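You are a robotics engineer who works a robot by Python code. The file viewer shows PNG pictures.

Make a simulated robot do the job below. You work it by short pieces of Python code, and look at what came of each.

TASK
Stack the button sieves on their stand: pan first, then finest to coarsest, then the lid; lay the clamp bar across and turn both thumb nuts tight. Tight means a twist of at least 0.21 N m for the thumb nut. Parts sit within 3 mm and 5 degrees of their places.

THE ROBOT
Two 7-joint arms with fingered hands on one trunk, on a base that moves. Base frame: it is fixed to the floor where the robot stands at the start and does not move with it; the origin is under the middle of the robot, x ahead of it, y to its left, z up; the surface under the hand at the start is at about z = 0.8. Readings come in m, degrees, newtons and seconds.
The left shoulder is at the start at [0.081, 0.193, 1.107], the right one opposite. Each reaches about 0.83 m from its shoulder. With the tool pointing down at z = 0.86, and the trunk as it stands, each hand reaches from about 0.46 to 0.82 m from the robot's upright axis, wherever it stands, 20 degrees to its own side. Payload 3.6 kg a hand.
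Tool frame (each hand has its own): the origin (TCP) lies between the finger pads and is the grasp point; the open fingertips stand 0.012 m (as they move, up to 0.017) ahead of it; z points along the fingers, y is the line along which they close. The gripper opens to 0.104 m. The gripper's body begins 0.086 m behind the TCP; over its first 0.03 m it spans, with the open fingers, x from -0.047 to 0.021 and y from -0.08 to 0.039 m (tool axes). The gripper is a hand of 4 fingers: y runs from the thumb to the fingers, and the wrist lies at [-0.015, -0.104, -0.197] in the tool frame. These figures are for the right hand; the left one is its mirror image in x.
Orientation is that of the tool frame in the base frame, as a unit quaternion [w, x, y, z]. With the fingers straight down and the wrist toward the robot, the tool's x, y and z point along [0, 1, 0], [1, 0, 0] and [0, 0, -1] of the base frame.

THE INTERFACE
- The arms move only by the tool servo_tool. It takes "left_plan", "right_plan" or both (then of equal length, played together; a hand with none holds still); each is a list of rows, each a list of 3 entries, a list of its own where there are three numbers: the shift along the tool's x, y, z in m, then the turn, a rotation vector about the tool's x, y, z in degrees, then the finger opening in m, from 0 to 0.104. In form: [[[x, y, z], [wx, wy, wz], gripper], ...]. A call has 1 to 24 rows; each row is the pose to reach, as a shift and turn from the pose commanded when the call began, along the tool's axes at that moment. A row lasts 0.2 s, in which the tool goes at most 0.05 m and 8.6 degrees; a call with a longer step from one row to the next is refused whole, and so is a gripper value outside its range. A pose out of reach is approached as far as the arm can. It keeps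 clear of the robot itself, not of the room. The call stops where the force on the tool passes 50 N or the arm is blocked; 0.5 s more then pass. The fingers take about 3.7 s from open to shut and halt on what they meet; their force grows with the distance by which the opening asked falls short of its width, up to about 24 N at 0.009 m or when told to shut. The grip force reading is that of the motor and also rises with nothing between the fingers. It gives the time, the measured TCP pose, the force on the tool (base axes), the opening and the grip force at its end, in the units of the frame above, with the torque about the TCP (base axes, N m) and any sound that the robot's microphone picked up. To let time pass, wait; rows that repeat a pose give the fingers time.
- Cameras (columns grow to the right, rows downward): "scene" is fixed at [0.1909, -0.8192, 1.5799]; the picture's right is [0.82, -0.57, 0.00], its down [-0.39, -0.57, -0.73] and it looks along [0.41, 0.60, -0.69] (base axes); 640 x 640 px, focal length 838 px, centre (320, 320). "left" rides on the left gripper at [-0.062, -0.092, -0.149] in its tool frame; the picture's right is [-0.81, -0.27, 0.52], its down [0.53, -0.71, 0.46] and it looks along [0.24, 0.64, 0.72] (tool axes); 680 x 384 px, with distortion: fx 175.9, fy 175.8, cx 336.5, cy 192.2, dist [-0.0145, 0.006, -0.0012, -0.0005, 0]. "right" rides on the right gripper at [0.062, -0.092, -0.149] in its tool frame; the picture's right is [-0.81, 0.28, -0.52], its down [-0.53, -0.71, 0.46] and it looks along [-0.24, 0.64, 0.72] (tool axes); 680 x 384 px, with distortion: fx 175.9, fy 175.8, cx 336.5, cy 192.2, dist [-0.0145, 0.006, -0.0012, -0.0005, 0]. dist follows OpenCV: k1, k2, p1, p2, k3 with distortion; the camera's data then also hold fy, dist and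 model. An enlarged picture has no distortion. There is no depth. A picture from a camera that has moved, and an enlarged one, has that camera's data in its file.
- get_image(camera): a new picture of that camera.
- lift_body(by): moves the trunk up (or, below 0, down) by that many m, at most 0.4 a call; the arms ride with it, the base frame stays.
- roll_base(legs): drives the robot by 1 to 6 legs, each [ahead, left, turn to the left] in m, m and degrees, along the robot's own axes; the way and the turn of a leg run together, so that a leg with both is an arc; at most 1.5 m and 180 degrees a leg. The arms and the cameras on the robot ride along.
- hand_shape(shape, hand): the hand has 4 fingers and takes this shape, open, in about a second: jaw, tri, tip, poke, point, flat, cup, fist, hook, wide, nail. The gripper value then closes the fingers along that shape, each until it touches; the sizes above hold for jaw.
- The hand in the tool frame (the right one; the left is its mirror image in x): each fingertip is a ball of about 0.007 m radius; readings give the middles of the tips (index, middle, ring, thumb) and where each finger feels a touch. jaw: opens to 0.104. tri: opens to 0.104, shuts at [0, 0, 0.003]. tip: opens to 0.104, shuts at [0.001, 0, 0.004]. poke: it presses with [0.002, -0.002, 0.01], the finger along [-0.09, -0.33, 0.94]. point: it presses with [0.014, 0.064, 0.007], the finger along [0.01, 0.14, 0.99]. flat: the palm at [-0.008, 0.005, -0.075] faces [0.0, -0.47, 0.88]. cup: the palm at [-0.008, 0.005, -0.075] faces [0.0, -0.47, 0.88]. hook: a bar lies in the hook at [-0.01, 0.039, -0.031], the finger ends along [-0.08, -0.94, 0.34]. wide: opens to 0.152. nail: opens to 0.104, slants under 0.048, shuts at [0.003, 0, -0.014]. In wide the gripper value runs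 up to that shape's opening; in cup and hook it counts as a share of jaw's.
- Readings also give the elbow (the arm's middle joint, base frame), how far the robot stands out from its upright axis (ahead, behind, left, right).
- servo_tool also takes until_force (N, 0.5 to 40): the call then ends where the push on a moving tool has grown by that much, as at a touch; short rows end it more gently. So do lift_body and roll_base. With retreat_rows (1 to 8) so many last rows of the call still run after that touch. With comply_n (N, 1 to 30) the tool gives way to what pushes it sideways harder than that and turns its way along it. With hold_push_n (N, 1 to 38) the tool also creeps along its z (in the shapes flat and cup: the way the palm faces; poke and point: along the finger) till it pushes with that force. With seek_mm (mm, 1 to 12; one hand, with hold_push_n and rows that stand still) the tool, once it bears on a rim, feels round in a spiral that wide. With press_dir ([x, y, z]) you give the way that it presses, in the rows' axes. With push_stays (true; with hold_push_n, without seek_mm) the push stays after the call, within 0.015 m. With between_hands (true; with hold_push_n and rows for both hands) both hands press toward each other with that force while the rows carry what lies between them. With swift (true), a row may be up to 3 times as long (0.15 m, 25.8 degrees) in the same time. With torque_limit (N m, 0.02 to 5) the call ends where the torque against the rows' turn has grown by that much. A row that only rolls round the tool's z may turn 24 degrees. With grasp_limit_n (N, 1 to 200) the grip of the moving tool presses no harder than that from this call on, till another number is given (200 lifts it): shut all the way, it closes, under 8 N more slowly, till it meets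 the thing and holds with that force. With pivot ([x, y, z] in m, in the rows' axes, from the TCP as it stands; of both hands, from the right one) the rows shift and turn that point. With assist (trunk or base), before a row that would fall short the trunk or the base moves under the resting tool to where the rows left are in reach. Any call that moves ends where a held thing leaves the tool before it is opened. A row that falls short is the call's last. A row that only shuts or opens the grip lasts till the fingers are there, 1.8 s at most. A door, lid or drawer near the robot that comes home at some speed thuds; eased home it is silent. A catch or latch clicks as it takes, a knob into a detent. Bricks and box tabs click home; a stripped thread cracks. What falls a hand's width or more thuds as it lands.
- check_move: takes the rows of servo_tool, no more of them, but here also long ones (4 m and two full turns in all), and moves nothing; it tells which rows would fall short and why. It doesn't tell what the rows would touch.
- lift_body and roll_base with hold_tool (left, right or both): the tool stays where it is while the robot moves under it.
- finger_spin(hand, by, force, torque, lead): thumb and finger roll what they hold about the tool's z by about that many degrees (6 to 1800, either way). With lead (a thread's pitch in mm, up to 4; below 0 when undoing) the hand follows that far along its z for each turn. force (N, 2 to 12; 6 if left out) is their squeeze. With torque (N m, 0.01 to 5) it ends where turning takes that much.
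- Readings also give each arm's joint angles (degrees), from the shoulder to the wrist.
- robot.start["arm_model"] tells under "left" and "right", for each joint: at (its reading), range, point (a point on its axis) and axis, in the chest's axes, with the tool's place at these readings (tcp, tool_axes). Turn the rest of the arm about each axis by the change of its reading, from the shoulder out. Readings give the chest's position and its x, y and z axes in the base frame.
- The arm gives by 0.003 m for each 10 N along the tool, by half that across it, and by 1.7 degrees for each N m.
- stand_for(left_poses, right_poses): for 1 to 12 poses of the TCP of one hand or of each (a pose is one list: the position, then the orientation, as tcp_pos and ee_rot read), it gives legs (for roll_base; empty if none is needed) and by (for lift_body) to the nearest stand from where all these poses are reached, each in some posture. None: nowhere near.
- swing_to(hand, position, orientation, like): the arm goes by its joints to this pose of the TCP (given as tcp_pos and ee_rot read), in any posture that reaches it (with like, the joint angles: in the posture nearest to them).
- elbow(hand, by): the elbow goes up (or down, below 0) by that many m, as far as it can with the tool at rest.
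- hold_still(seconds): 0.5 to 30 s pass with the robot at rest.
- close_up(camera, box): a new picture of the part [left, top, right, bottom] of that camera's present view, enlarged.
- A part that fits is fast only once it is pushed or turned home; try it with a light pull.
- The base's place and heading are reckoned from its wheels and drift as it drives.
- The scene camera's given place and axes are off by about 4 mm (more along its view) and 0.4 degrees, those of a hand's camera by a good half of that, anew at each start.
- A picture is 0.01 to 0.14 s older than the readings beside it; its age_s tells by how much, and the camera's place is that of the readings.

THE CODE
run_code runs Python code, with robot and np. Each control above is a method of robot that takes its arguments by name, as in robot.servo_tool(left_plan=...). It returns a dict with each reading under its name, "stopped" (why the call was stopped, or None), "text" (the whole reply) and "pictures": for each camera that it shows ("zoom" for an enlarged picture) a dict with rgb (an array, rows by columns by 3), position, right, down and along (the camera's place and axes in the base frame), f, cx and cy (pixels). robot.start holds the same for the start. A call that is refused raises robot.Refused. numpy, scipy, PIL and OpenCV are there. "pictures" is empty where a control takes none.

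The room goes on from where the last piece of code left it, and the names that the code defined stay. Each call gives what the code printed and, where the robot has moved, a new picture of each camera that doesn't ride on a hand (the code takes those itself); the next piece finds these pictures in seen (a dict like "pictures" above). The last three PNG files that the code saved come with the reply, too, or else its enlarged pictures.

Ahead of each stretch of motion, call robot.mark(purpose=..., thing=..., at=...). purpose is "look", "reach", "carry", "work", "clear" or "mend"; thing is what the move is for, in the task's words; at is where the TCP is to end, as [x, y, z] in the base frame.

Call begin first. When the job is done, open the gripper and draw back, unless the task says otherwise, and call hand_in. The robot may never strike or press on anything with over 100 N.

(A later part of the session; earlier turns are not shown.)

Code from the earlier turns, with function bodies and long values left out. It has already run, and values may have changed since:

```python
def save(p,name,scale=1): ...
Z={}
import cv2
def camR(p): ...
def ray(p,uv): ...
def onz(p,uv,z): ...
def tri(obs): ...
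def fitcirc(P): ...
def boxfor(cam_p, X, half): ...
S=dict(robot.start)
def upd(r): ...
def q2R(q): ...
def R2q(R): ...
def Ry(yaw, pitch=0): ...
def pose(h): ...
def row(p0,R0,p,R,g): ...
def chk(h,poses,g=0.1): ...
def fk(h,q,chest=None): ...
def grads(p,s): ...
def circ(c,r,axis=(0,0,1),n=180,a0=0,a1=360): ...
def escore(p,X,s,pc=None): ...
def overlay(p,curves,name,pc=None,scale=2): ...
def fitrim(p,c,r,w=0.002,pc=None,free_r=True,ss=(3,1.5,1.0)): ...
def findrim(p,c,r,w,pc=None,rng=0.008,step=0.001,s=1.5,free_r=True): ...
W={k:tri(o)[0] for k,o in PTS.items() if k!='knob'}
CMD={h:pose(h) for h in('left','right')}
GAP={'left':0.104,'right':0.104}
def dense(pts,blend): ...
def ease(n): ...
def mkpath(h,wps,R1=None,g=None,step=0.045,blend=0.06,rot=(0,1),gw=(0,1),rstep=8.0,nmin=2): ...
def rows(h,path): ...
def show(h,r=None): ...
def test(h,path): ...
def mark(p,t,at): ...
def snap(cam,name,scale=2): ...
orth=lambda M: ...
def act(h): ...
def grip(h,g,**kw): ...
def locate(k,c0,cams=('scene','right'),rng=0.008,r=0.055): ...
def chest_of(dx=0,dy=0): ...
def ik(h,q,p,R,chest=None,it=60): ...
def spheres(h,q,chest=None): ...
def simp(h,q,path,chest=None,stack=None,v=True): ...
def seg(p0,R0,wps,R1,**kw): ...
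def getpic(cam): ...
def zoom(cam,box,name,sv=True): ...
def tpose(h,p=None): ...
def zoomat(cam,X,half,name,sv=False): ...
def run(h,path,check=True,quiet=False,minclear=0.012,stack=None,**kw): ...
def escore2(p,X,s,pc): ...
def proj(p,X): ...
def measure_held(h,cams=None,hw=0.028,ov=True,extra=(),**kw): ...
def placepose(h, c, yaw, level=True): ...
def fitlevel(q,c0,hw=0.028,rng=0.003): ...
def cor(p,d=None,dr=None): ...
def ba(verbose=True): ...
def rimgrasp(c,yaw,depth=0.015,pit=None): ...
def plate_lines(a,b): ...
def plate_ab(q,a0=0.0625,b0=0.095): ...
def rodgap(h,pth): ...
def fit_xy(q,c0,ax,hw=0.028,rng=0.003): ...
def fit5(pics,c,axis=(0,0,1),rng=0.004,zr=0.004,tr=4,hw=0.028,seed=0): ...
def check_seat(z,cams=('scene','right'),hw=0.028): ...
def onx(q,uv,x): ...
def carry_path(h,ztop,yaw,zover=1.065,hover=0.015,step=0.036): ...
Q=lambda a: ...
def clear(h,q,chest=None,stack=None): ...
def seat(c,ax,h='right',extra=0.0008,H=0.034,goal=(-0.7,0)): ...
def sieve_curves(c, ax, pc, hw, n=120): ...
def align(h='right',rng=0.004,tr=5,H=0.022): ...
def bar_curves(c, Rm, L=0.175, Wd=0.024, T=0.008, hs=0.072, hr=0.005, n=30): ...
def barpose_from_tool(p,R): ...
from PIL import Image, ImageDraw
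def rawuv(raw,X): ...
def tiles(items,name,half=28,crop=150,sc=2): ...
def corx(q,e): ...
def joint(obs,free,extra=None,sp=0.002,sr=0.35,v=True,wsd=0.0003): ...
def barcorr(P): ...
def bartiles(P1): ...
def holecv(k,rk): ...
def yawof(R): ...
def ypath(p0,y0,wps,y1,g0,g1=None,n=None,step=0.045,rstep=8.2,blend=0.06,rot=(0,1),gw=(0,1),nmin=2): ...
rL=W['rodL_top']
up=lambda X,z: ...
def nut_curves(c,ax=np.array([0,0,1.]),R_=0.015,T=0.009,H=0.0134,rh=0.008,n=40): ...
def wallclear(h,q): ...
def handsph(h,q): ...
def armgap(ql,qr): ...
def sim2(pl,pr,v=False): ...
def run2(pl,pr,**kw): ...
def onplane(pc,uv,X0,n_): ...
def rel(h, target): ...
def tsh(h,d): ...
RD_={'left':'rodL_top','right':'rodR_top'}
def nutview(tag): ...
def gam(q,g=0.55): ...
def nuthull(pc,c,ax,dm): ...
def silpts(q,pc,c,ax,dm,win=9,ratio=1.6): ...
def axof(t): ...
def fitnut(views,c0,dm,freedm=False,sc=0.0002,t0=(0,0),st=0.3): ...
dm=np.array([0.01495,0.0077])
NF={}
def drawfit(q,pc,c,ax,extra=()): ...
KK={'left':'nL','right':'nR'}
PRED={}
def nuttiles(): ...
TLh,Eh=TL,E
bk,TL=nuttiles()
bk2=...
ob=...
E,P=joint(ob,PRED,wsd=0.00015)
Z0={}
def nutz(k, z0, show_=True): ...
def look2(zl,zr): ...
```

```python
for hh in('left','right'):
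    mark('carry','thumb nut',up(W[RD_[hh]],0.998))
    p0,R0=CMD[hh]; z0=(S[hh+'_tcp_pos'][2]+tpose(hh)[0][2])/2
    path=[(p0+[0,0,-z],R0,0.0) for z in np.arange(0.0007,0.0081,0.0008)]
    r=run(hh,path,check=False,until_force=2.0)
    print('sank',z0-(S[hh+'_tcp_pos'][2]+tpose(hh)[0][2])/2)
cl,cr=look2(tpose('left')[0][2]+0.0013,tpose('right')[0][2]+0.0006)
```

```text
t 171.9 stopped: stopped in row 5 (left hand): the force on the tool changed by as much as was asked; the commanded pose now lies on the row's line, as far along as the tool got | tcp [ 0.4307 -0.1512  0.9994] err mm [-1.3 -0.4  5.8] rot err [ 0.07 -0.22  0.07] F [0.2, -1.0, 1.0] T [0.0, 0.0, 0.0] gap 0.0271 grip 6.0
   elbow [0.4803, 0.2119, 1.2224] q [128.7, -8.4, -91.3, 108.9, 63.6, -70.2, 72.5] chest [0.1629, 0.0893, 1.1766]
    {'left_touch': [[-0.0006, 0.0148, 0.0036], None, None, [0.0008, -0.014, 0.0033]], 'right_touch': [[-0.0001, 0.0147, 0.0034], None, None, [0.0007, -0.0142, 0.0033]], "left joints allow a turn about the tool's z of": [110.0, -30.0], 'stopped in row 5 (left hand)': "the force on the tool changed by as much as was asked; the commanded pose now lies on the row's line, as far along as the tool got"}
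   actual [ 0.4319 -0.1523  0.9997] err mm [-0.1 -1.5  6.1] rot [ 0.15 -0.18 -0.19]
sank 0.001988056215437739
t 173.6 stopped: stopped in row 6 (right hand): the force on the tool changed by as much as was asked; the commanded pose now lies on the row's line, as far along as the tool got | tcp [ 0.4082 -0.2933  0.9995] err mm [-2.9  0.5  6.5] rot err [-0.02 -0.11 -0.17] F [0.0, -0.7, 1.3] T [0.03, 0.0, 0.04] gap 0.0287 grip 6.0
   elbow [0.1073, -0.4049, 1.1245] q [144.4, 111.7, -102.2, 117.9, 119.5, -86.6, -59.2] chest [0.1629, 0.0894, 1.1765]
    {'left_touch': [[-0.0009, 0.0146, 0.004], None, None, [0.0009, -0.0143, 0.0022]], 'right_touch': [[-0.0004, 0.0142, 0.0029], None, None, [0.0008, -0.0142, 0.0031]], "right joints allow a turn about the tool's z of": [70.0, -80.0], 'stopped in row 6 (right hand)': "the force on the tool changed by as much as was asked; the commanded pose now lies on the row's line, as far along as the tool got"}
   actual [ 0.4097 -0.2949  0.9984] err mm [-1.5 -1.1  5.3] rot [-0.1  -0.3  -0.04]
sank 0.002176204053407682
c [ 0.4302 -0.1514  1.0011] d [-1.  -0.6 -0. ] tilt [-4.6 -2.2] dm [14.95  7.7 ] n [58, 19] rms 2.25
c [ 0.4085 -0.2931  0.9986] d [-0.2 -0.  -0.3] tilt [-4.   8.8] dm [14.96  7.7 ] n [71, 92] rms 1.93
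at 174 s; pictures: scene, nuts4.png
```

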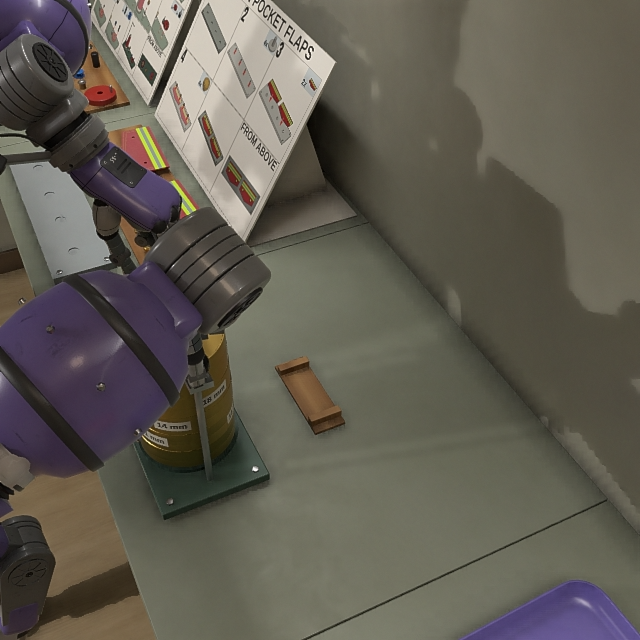

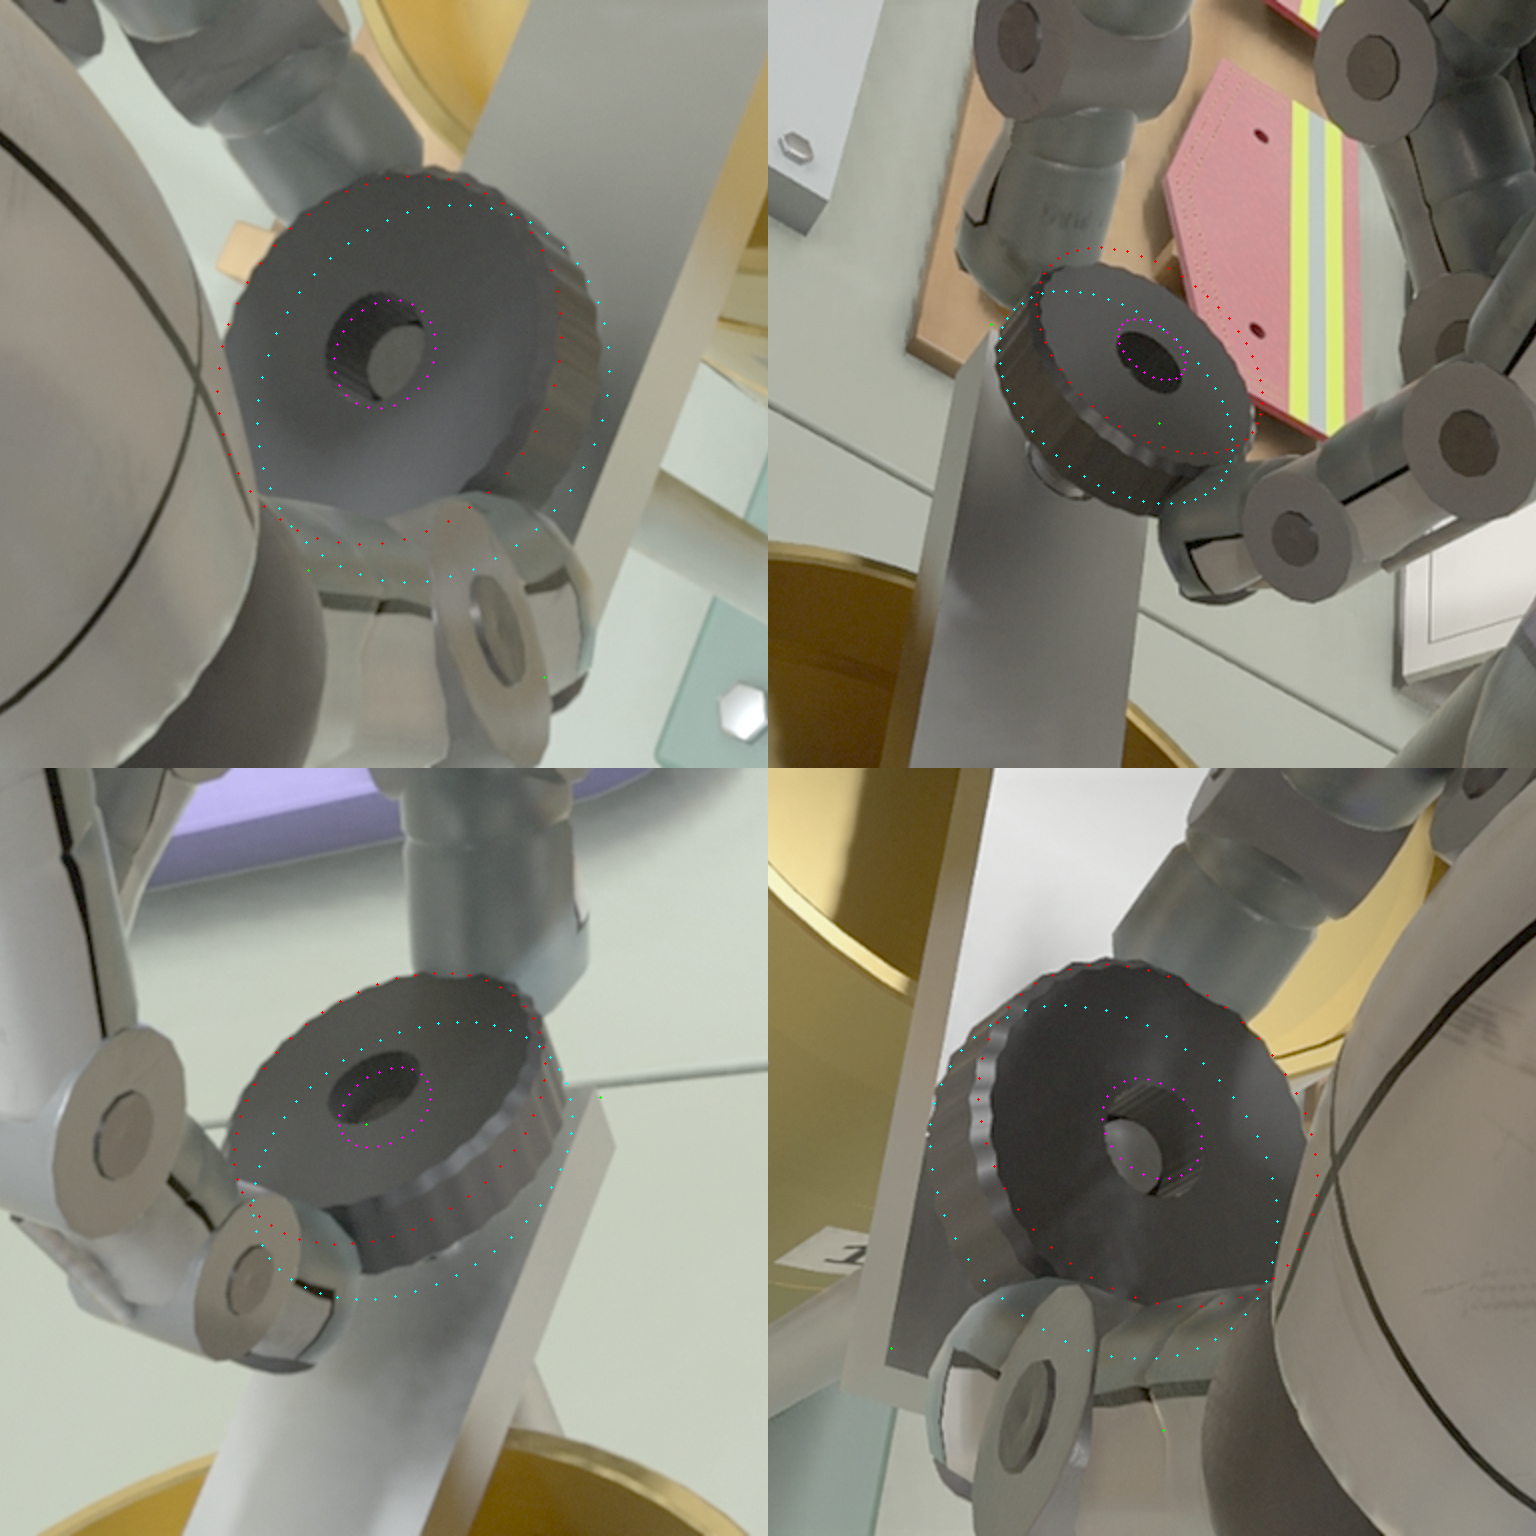

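```python
def depthpic(tag):
    ims=[]
    for k,rk in(('nL','rodL_top'),('nR','rodR_top')):
        for cam in('left','right'):
            c0=up(W[rk],0.997); raw=getpic(cam); u,v=rawuv(raw,c0-[0,0,0.003]); q=zoom(cam,[u-49.6,v-28,u+49.6,v+28],'%s_%s_%s'%(tag,cam,k),False)
            ims.append(gam(q)['rgb'][:384,148:532])
    Image.fromarray(np.vstack([np.hstack(ims[:2]),np.hstack(ims[2:])])).resize((1536,1536),Image.BICUBIC).save('nuts4.png')
depthpic('d0'); import shutil; shutil.copy('nuts4.png','before.png')
def spin(h,**kw):
    r=upd(robot.finger_spin(hand=h,**kw)); 
    print('\n'.join(l for l in r['text'].split('\n') if not l.startswith(('left' if h=='right' else 'right','chest','stands','robot x','trunk'))))
    CMD[h]=tpose(h); GAP[h]=S[h+'_finger_gap']; print('yaw',yawof(CMD[h][1]),CMD[h][0]); return r
mark('work','thumb nut',up(rL,0.995))
r=spin('left',by=360,lead=1.25,torque=0.08)
depthpic('d1')
```

```text
t: 194.1
left_tcp_pos: [0.4305, -0.151, 0.9978]
left_ee_rot: [0.0, 0.945, 0.326, 0.002]
left_contact_force: [-0.1, 0.3, 0.0]
left_torque: [-0.03, 0.01, -0.01]
left_finger_gap: 0.0357
left_grip_force: 0.0
left_shape: tip
left_fingertips: [[-0.0013, 0.0254, 0.0037], [0.0088, -0.0019, -0.0505], [0.0248, -0.0053, -0.0588], [0.0003, -0.0257, 0.0024]]
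left_joint angles: [128.6, -8.4, -91.4, 108.9, 63.4, -70.2, 72.5]
left_elbow: [0.4824, 0.2108, 1.2205]
fingers rolled: 357.0
strokes: 10
yaw -52.11242213399898 [ 0.4323 -0.1509  0.999 ]
at 194 s; pictures: scene, before.png, nuts4.png
```

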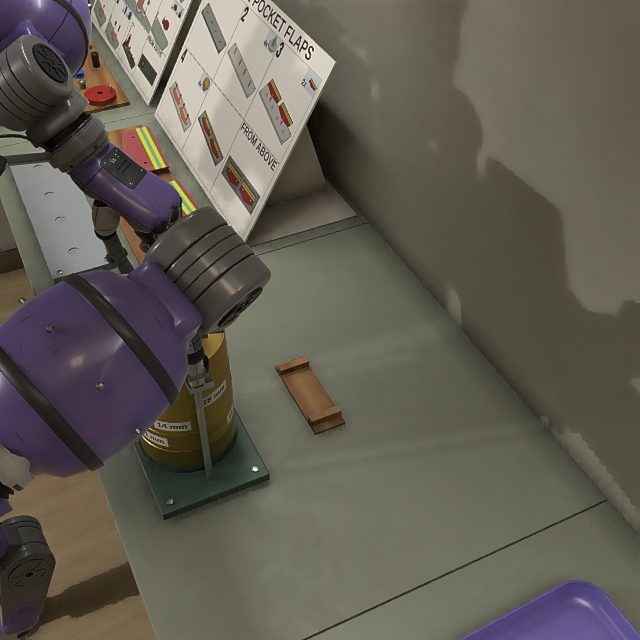

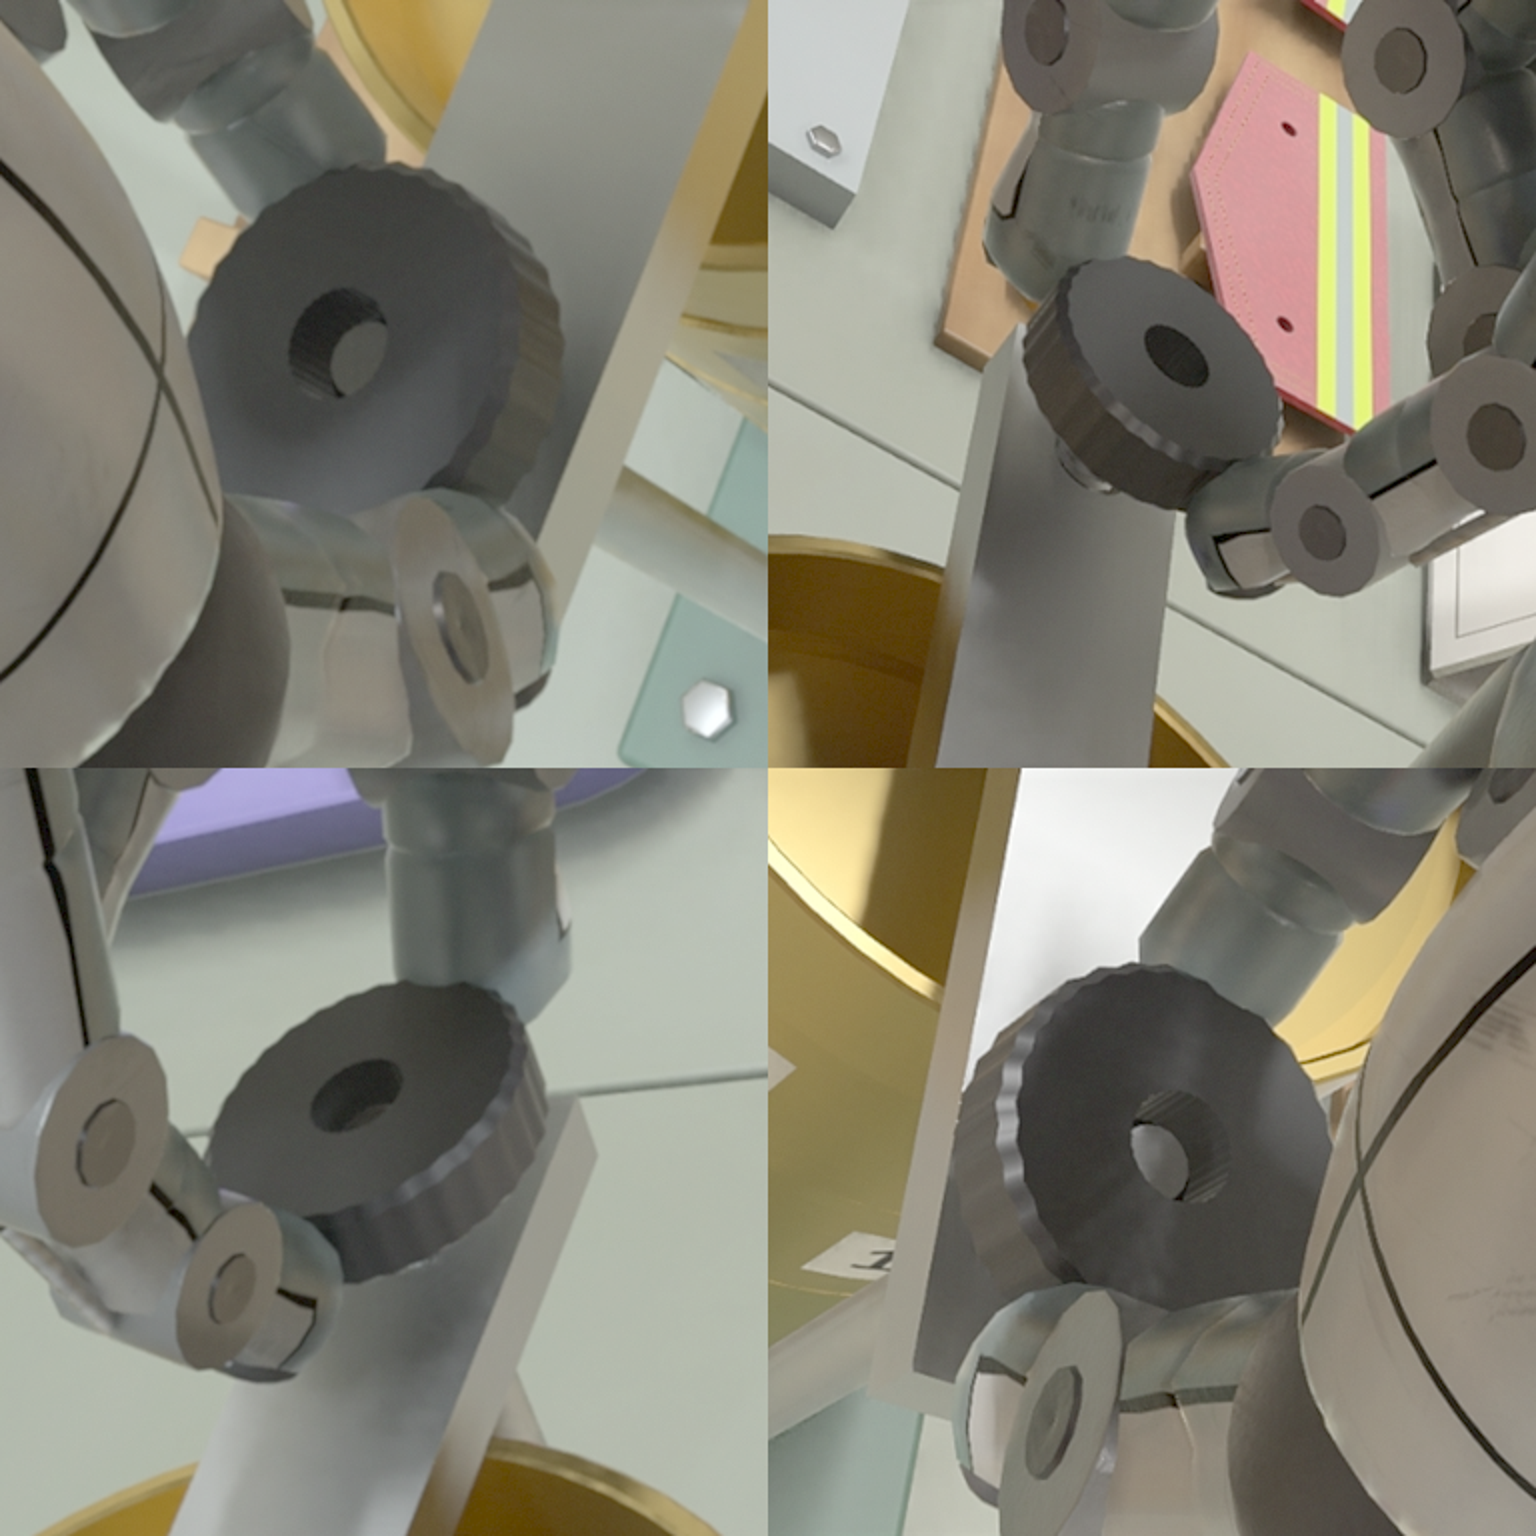

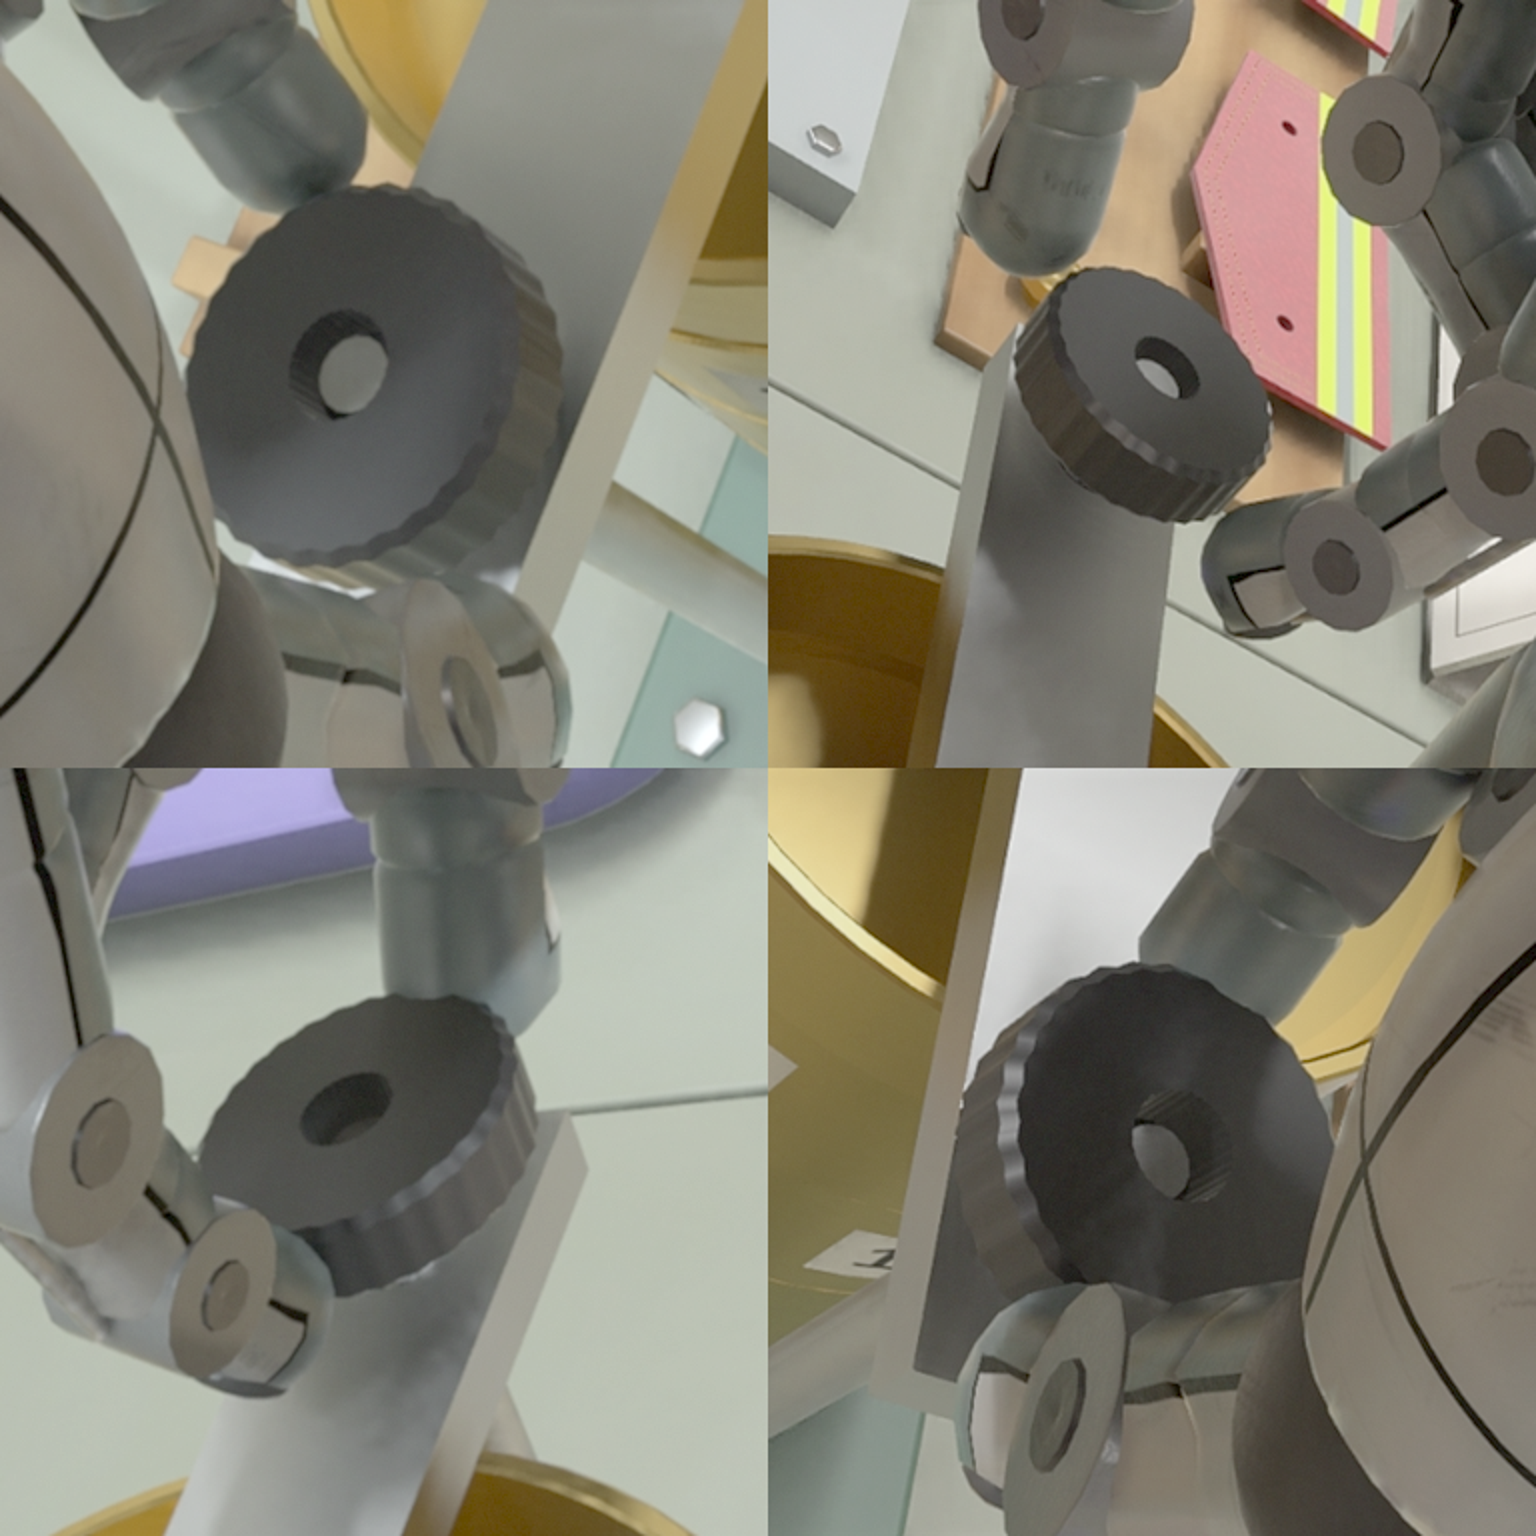

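```python
def zfrom(tag,cam,k,uv,col,row):
    q=Z['%s_%s_%s'%(tag,cam,k)]; px=(np.array(uv)-[768*col,768*row])/2+[148,0]; rod=W['rodL_top' if k=='nL' else 'rodR_top']
    a,b=proj(cor(q),np.array([up(rod,0.995),up(rod,1.005)])); return 0.995+0.01*((px-a)@(b-a))/((b-a)@(b-a))
print(zfrom('d0','right','nL',(1175,356),1,0),zfrom('d1','right','nL',(1167,368),1,0))
print('depth',zfrom('d0','left','nL',(338,343),0,0)-zfrom('d0','left','nL',(365,361),0,0),zfrom('d1','left','nL',(339,364),0,0)-zfrom('d1','left','nL',(354,374),0,0))
r=spin('left',by=900,lead=1.5,torque=0.08); print(r['stopped'])
depthpic('d2')
```

```text
0.9987425103659052 0.997076490799614
depth 0.004090599413546503 0.0022634396846231697
t: 240.2
left_tcp_pos: [0.4311, -0.1497, 0.9951]
left_ee_rot: [0.0, 0.945, 0.326, 0.002]
left_contact_force: [-0.2, -0.2, 0.3]
left_mean force: [0.47, -0.13, -0.03]
left_torque: [0.01, -0.01, 0.01]
left_finger_gap: 0.0281
left_grip_force: 0.1
left_shape: tip
left_fingertips: [[-0.0087, 0.0216, 0.0038], [0.0083, -0.0045, -0.0504], [0.0249, -0.0059, -0.0586], [0.0089, -0.0221, 0.0028]]
left_joint angles: [128.2, -8.4, -91.8, 109.1, 62.9, -70.0, 72.8]
left_elbow: [0.4805, 0.2098, 1.2208]
fingers rolled: 811.0
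strokes: 22
stopped: the twist at the wrist rose to the torque asked for
yaw -52.075300009435495 [ 0.4317 -0.1517  0.9957]
the twist at the wrist rose to the torque asked for
at 240 s; pictures: scene, nuts4.png
```

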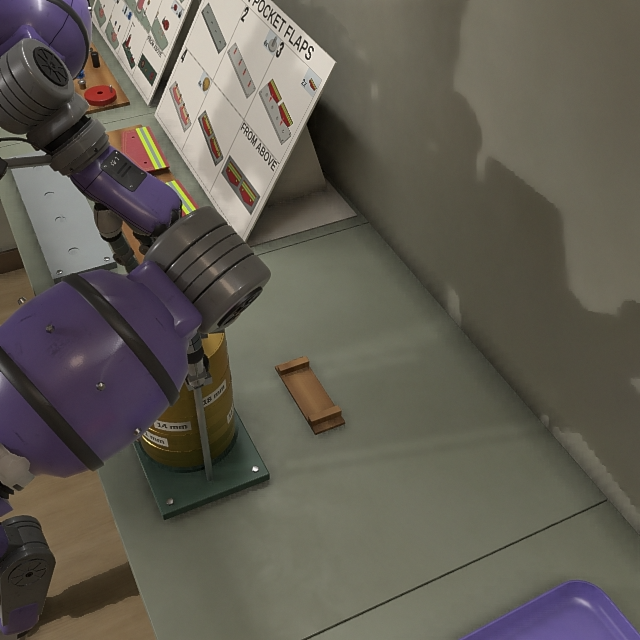

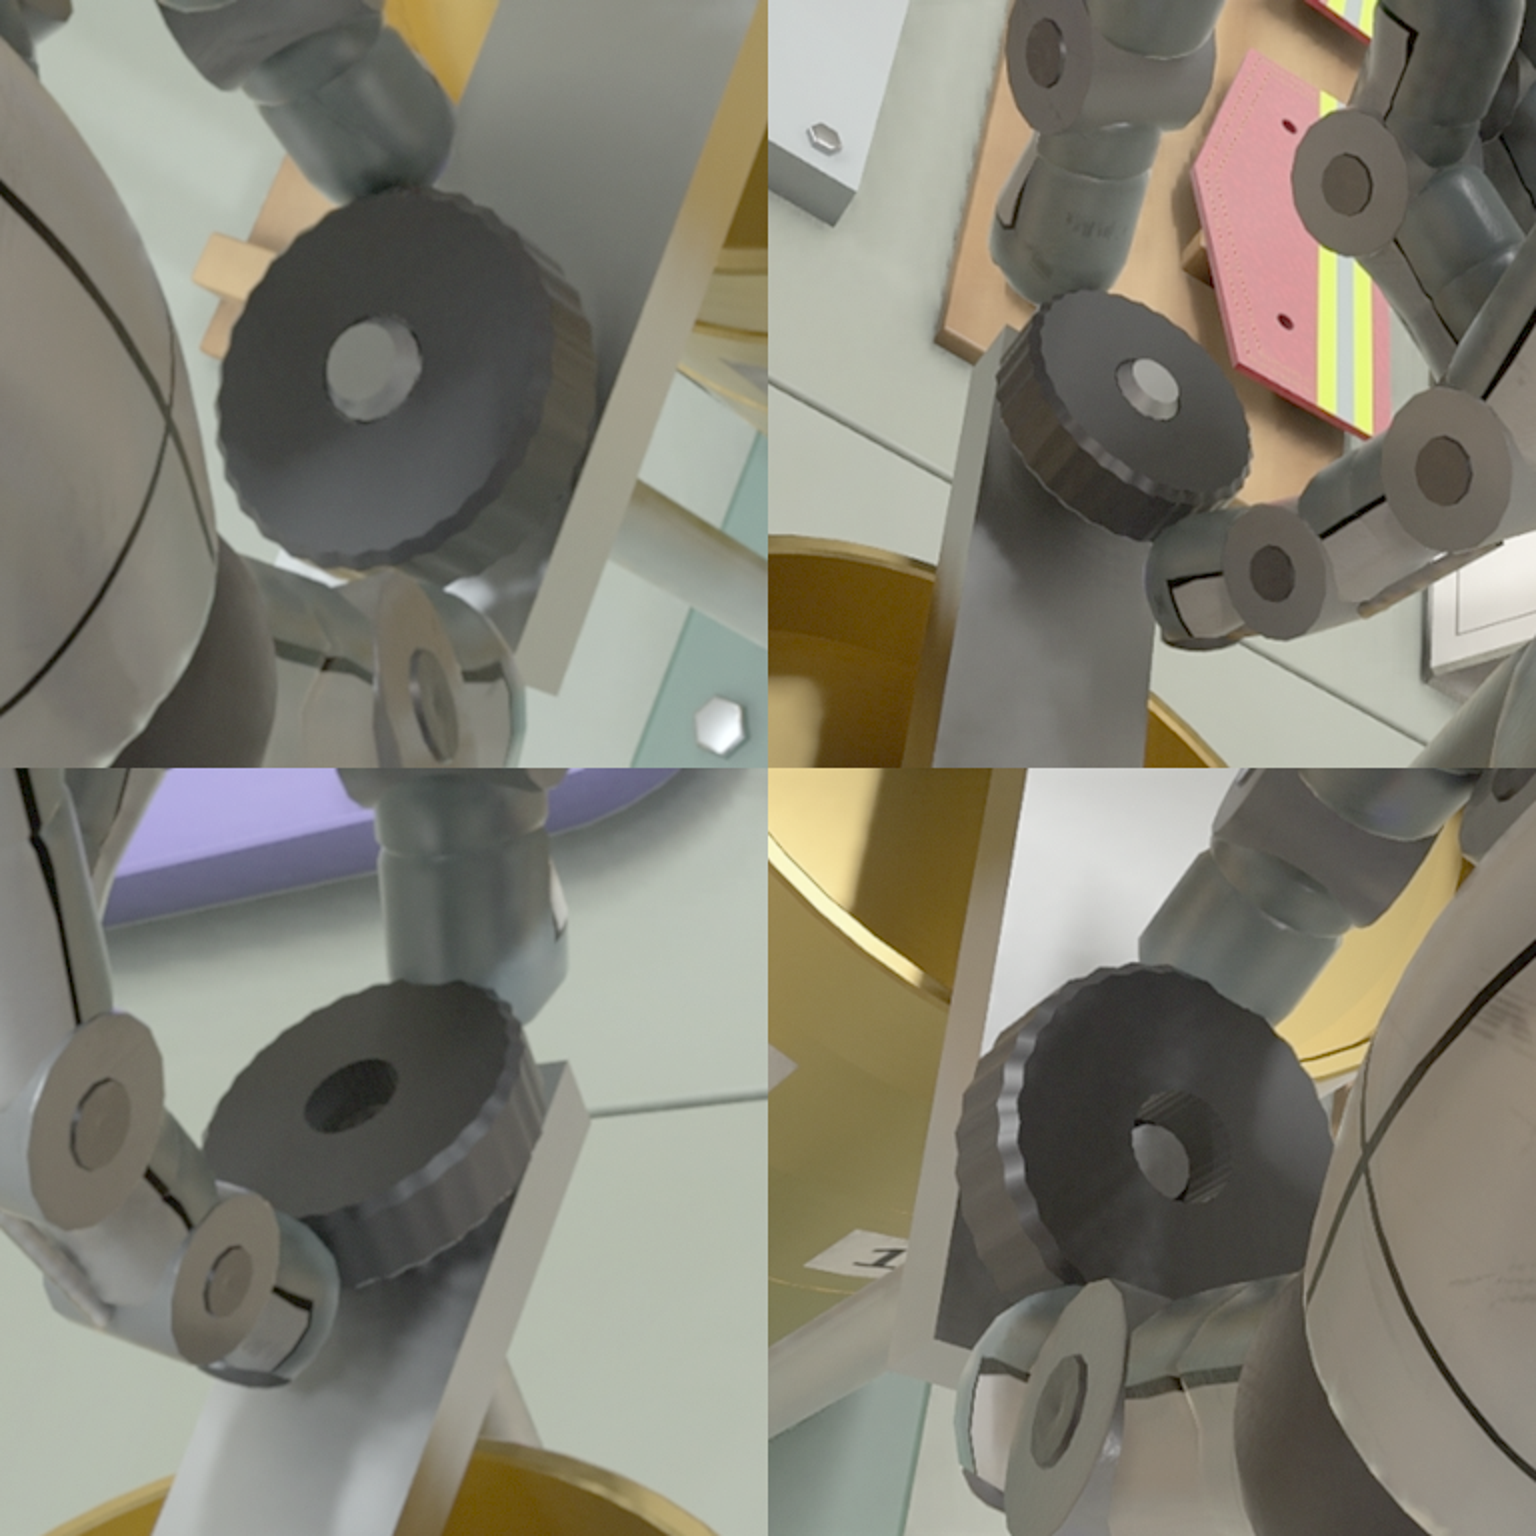

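```python
def barend(tag):
    q=zoom('scene',[150,330,257,437],tag,False); pc=cor(q); im=Image.fromarray(q['rgb']).resize((1280,1280),Image.BICUBIC); d=ImageDraw.Draw(im)
    for k in('cRn','cRf'):
        for dz in range(0,6):
            u,v=proj(pc,W[k]+[0,0,dz/1000])[0]*2; d.ellipse([u-1,v-1,u+1,v+1],fill='red' if dz==0 else 'cyan')
    return np.array(im)[400:1000,300:900]
e2=barend('e2')
mark('mend','thumb nut',up(rL,0.996))
r=spin('left',by=-110,lead=-1.5,force=8); print(r['stopped'])
depthpic('d3'); e3=barend('e3'); Image.fromarray(np.hstack([e2,e3])).save('ends.png')
```

```text
t: 264.1
left_tcp_pos: [0.4311, -0.152, 0.9957]
left_ee_rot: [-0.005, 0.971, 0.238, 0.01]
left_contact_force: [0.3, -0.9, 1.0]
left_mean force: [-0.35, -0.18, -0.79]
left_torque: [-0.01, 0.0, 0.04]
left_finger_gap: 0.0512
left_grip_force: 0.0
left_shape: tip
left_fingertips: [[-0.0005, 0.0327, 0.0032], [0.009, -0.0034, -0.0469], [0.0252, -0.0073, -0.0564], [-0.0004, -0.0339, 0.0027]]
left_joint angles: [125.9, -6.6, -90.4, 108.0, 65.3, -65.9, 59.0]
left_elbow: [0.4822, 0.22, 1.2098]
fingers rolled: -110.0
strokes: 2
yaw -62.61160396398711 [ 0.4325 -0.1521  0.9958]
None
at 264 s; pictures: scene, nuts4.png, ends.png
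```

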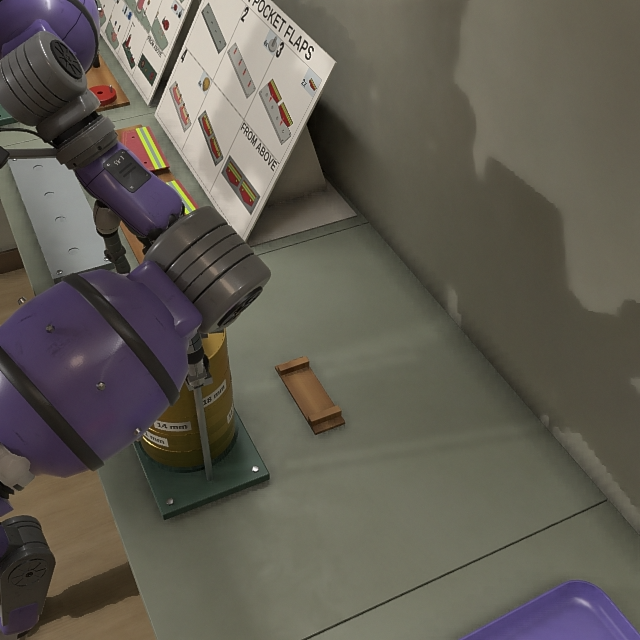

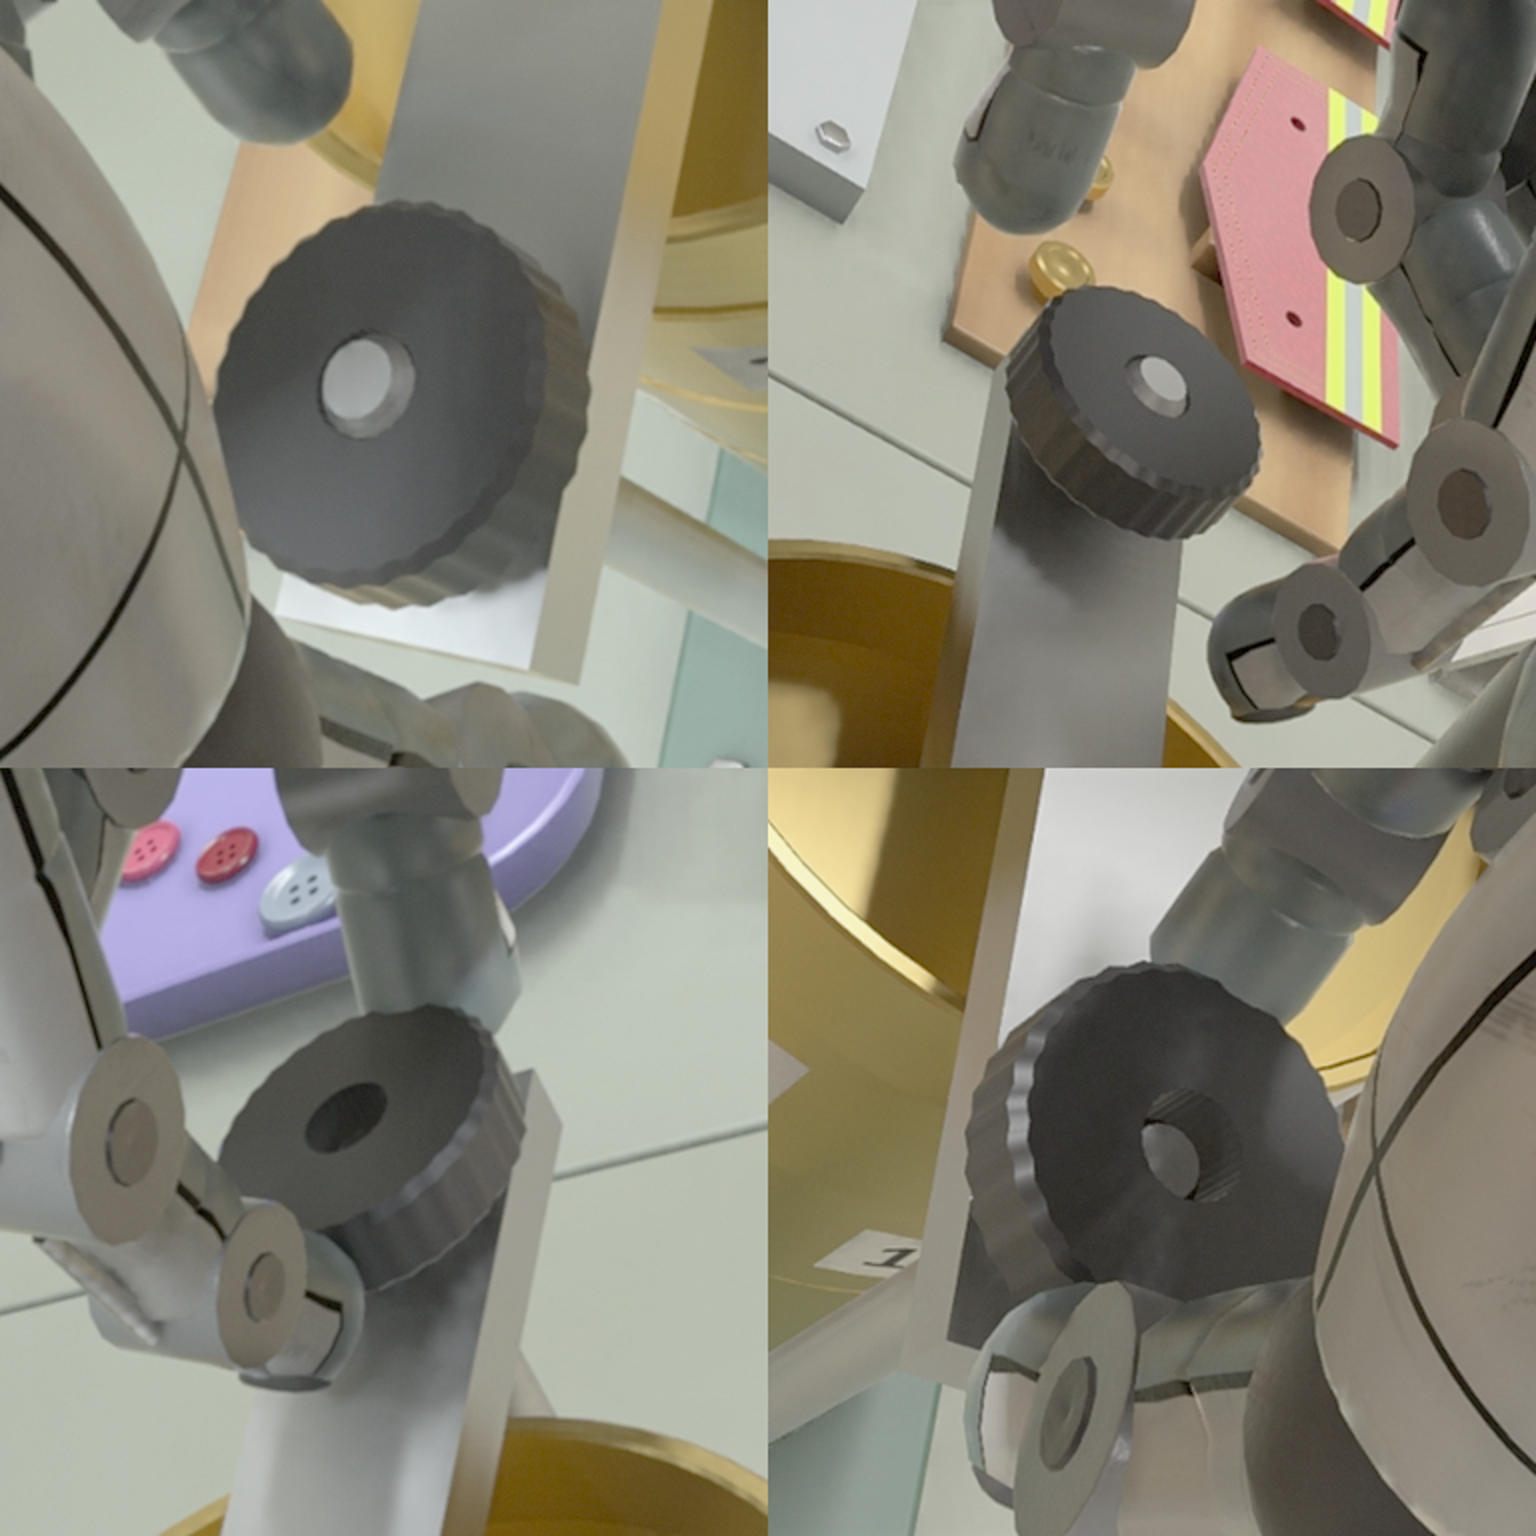

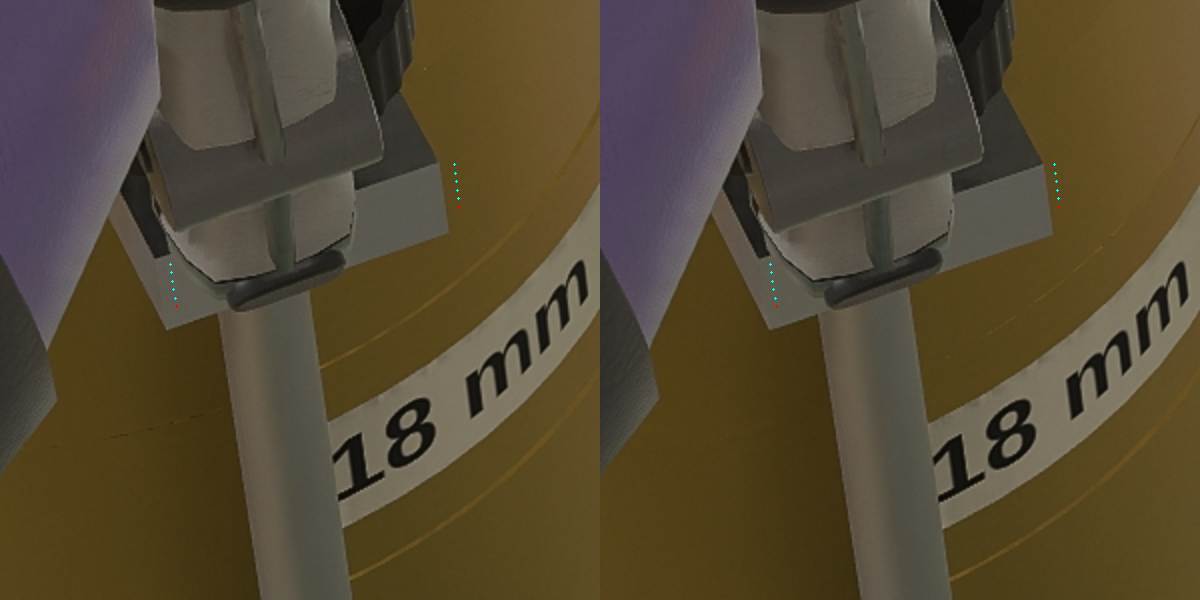

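```python
print(r['text'][-600:])
def regH(a,b):
    s=cv2.SIFT_create(contrastThreshold=0.01); g=lambda q:cv2.cvtColor(gam(q)['rgb'],cv2.COLOR_RGB2GRAY)
    return g(a),g(b)
base=Z['d0_right_nL']; out=[]
mask=np.zeros(base['rgb'].shape[:2],np.uint8); mask[:250,:235]=255
for tag in('d0','d1','d2','d3'):
    q=Z[tag+'_right_nL']; ga,gb=regH(base,q); M=np.eye(2,3,dtype=np.float32)
    cc,M=cv2.findTransformECC(ga,gb,M,cv2.MOTION_TRANSLATION,(3,200,1e-6),mask[:gb.shape[0]],5); print(tag,cc,M[:,2])
    w=cv2.warpAffine(gam(q)['rgb'],M,(680,384),flags=cv2.INTER_CUBIC|cv2.WARP_INVERSE_MAP)
    im=Image.fromarray(w[110:366,170:426]).resize((768,768),Image.BICUBIC); d=ImageDraw.Draw(im)
    for x in range(0,768,48):
        for y in range(0,768,48): d.ellipse([x-1,y-1,x+1,y+1],fill='cyan')
    out.append(np.array(im))
Image.fromarray(np.vstack([np.hstack(out[:2]),np.hstack(out[2:])])).save('cmp.png')
for cam in('left','right'):
    q=zoomat(cam,[0.42,-0.222,0.95],0.085,'st_'+cam); Image.fromarray(gam(q,0.75)['rgb']).resize((1700,960),Image.BICUBIC).save('st_%s.png'%cam)
```

```text
p
right_fingertips: [[0.0003, 0.0204, 0.0034], [-0.0087, -0.0015, -0.0587], [-0.0248, -0.0043, -0.0662], [0.0014, -0.0202, 0.003]]
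right_touch: [[0.0001, 0.0153, 0.0046], -, -, [0.0009, -0.0136, 0.0029]]
right_joint angles: [144.4, 111.7, -102.1, 118.0, 119.6, -86.6, -59.1]
right_elbow: [0.1073, -0.4049, 1.1245]
trunk travel left (down, up): [-0.4, 0.136]
robot x, y, heading: [0.1095, 0.0878, 0.3]
stands out: [0.441, 0.26, 0.26, 0.591]
chest position: [0.163, 0.0894, 1.1766]
chest axes: [[0.8812, 0.0051, -0.4727], [-0.0058, 1.0, 0.0], [0.4727, 0.0028, 0.8812]]
fingers rolled: -110.0
strokes: 2
d0 0.9999999980729563 [-0. -0.]
d1 0.9730776480211185 [ 0.1749 -0.411 ]
d2 0.998062883904229 [ 0.3075 -1.0969]
d3 0.9825472369119821 [ 4.9795 -2.0305]
at 264 s; pictures: cmp.png, st_left.png, st_right.png
```

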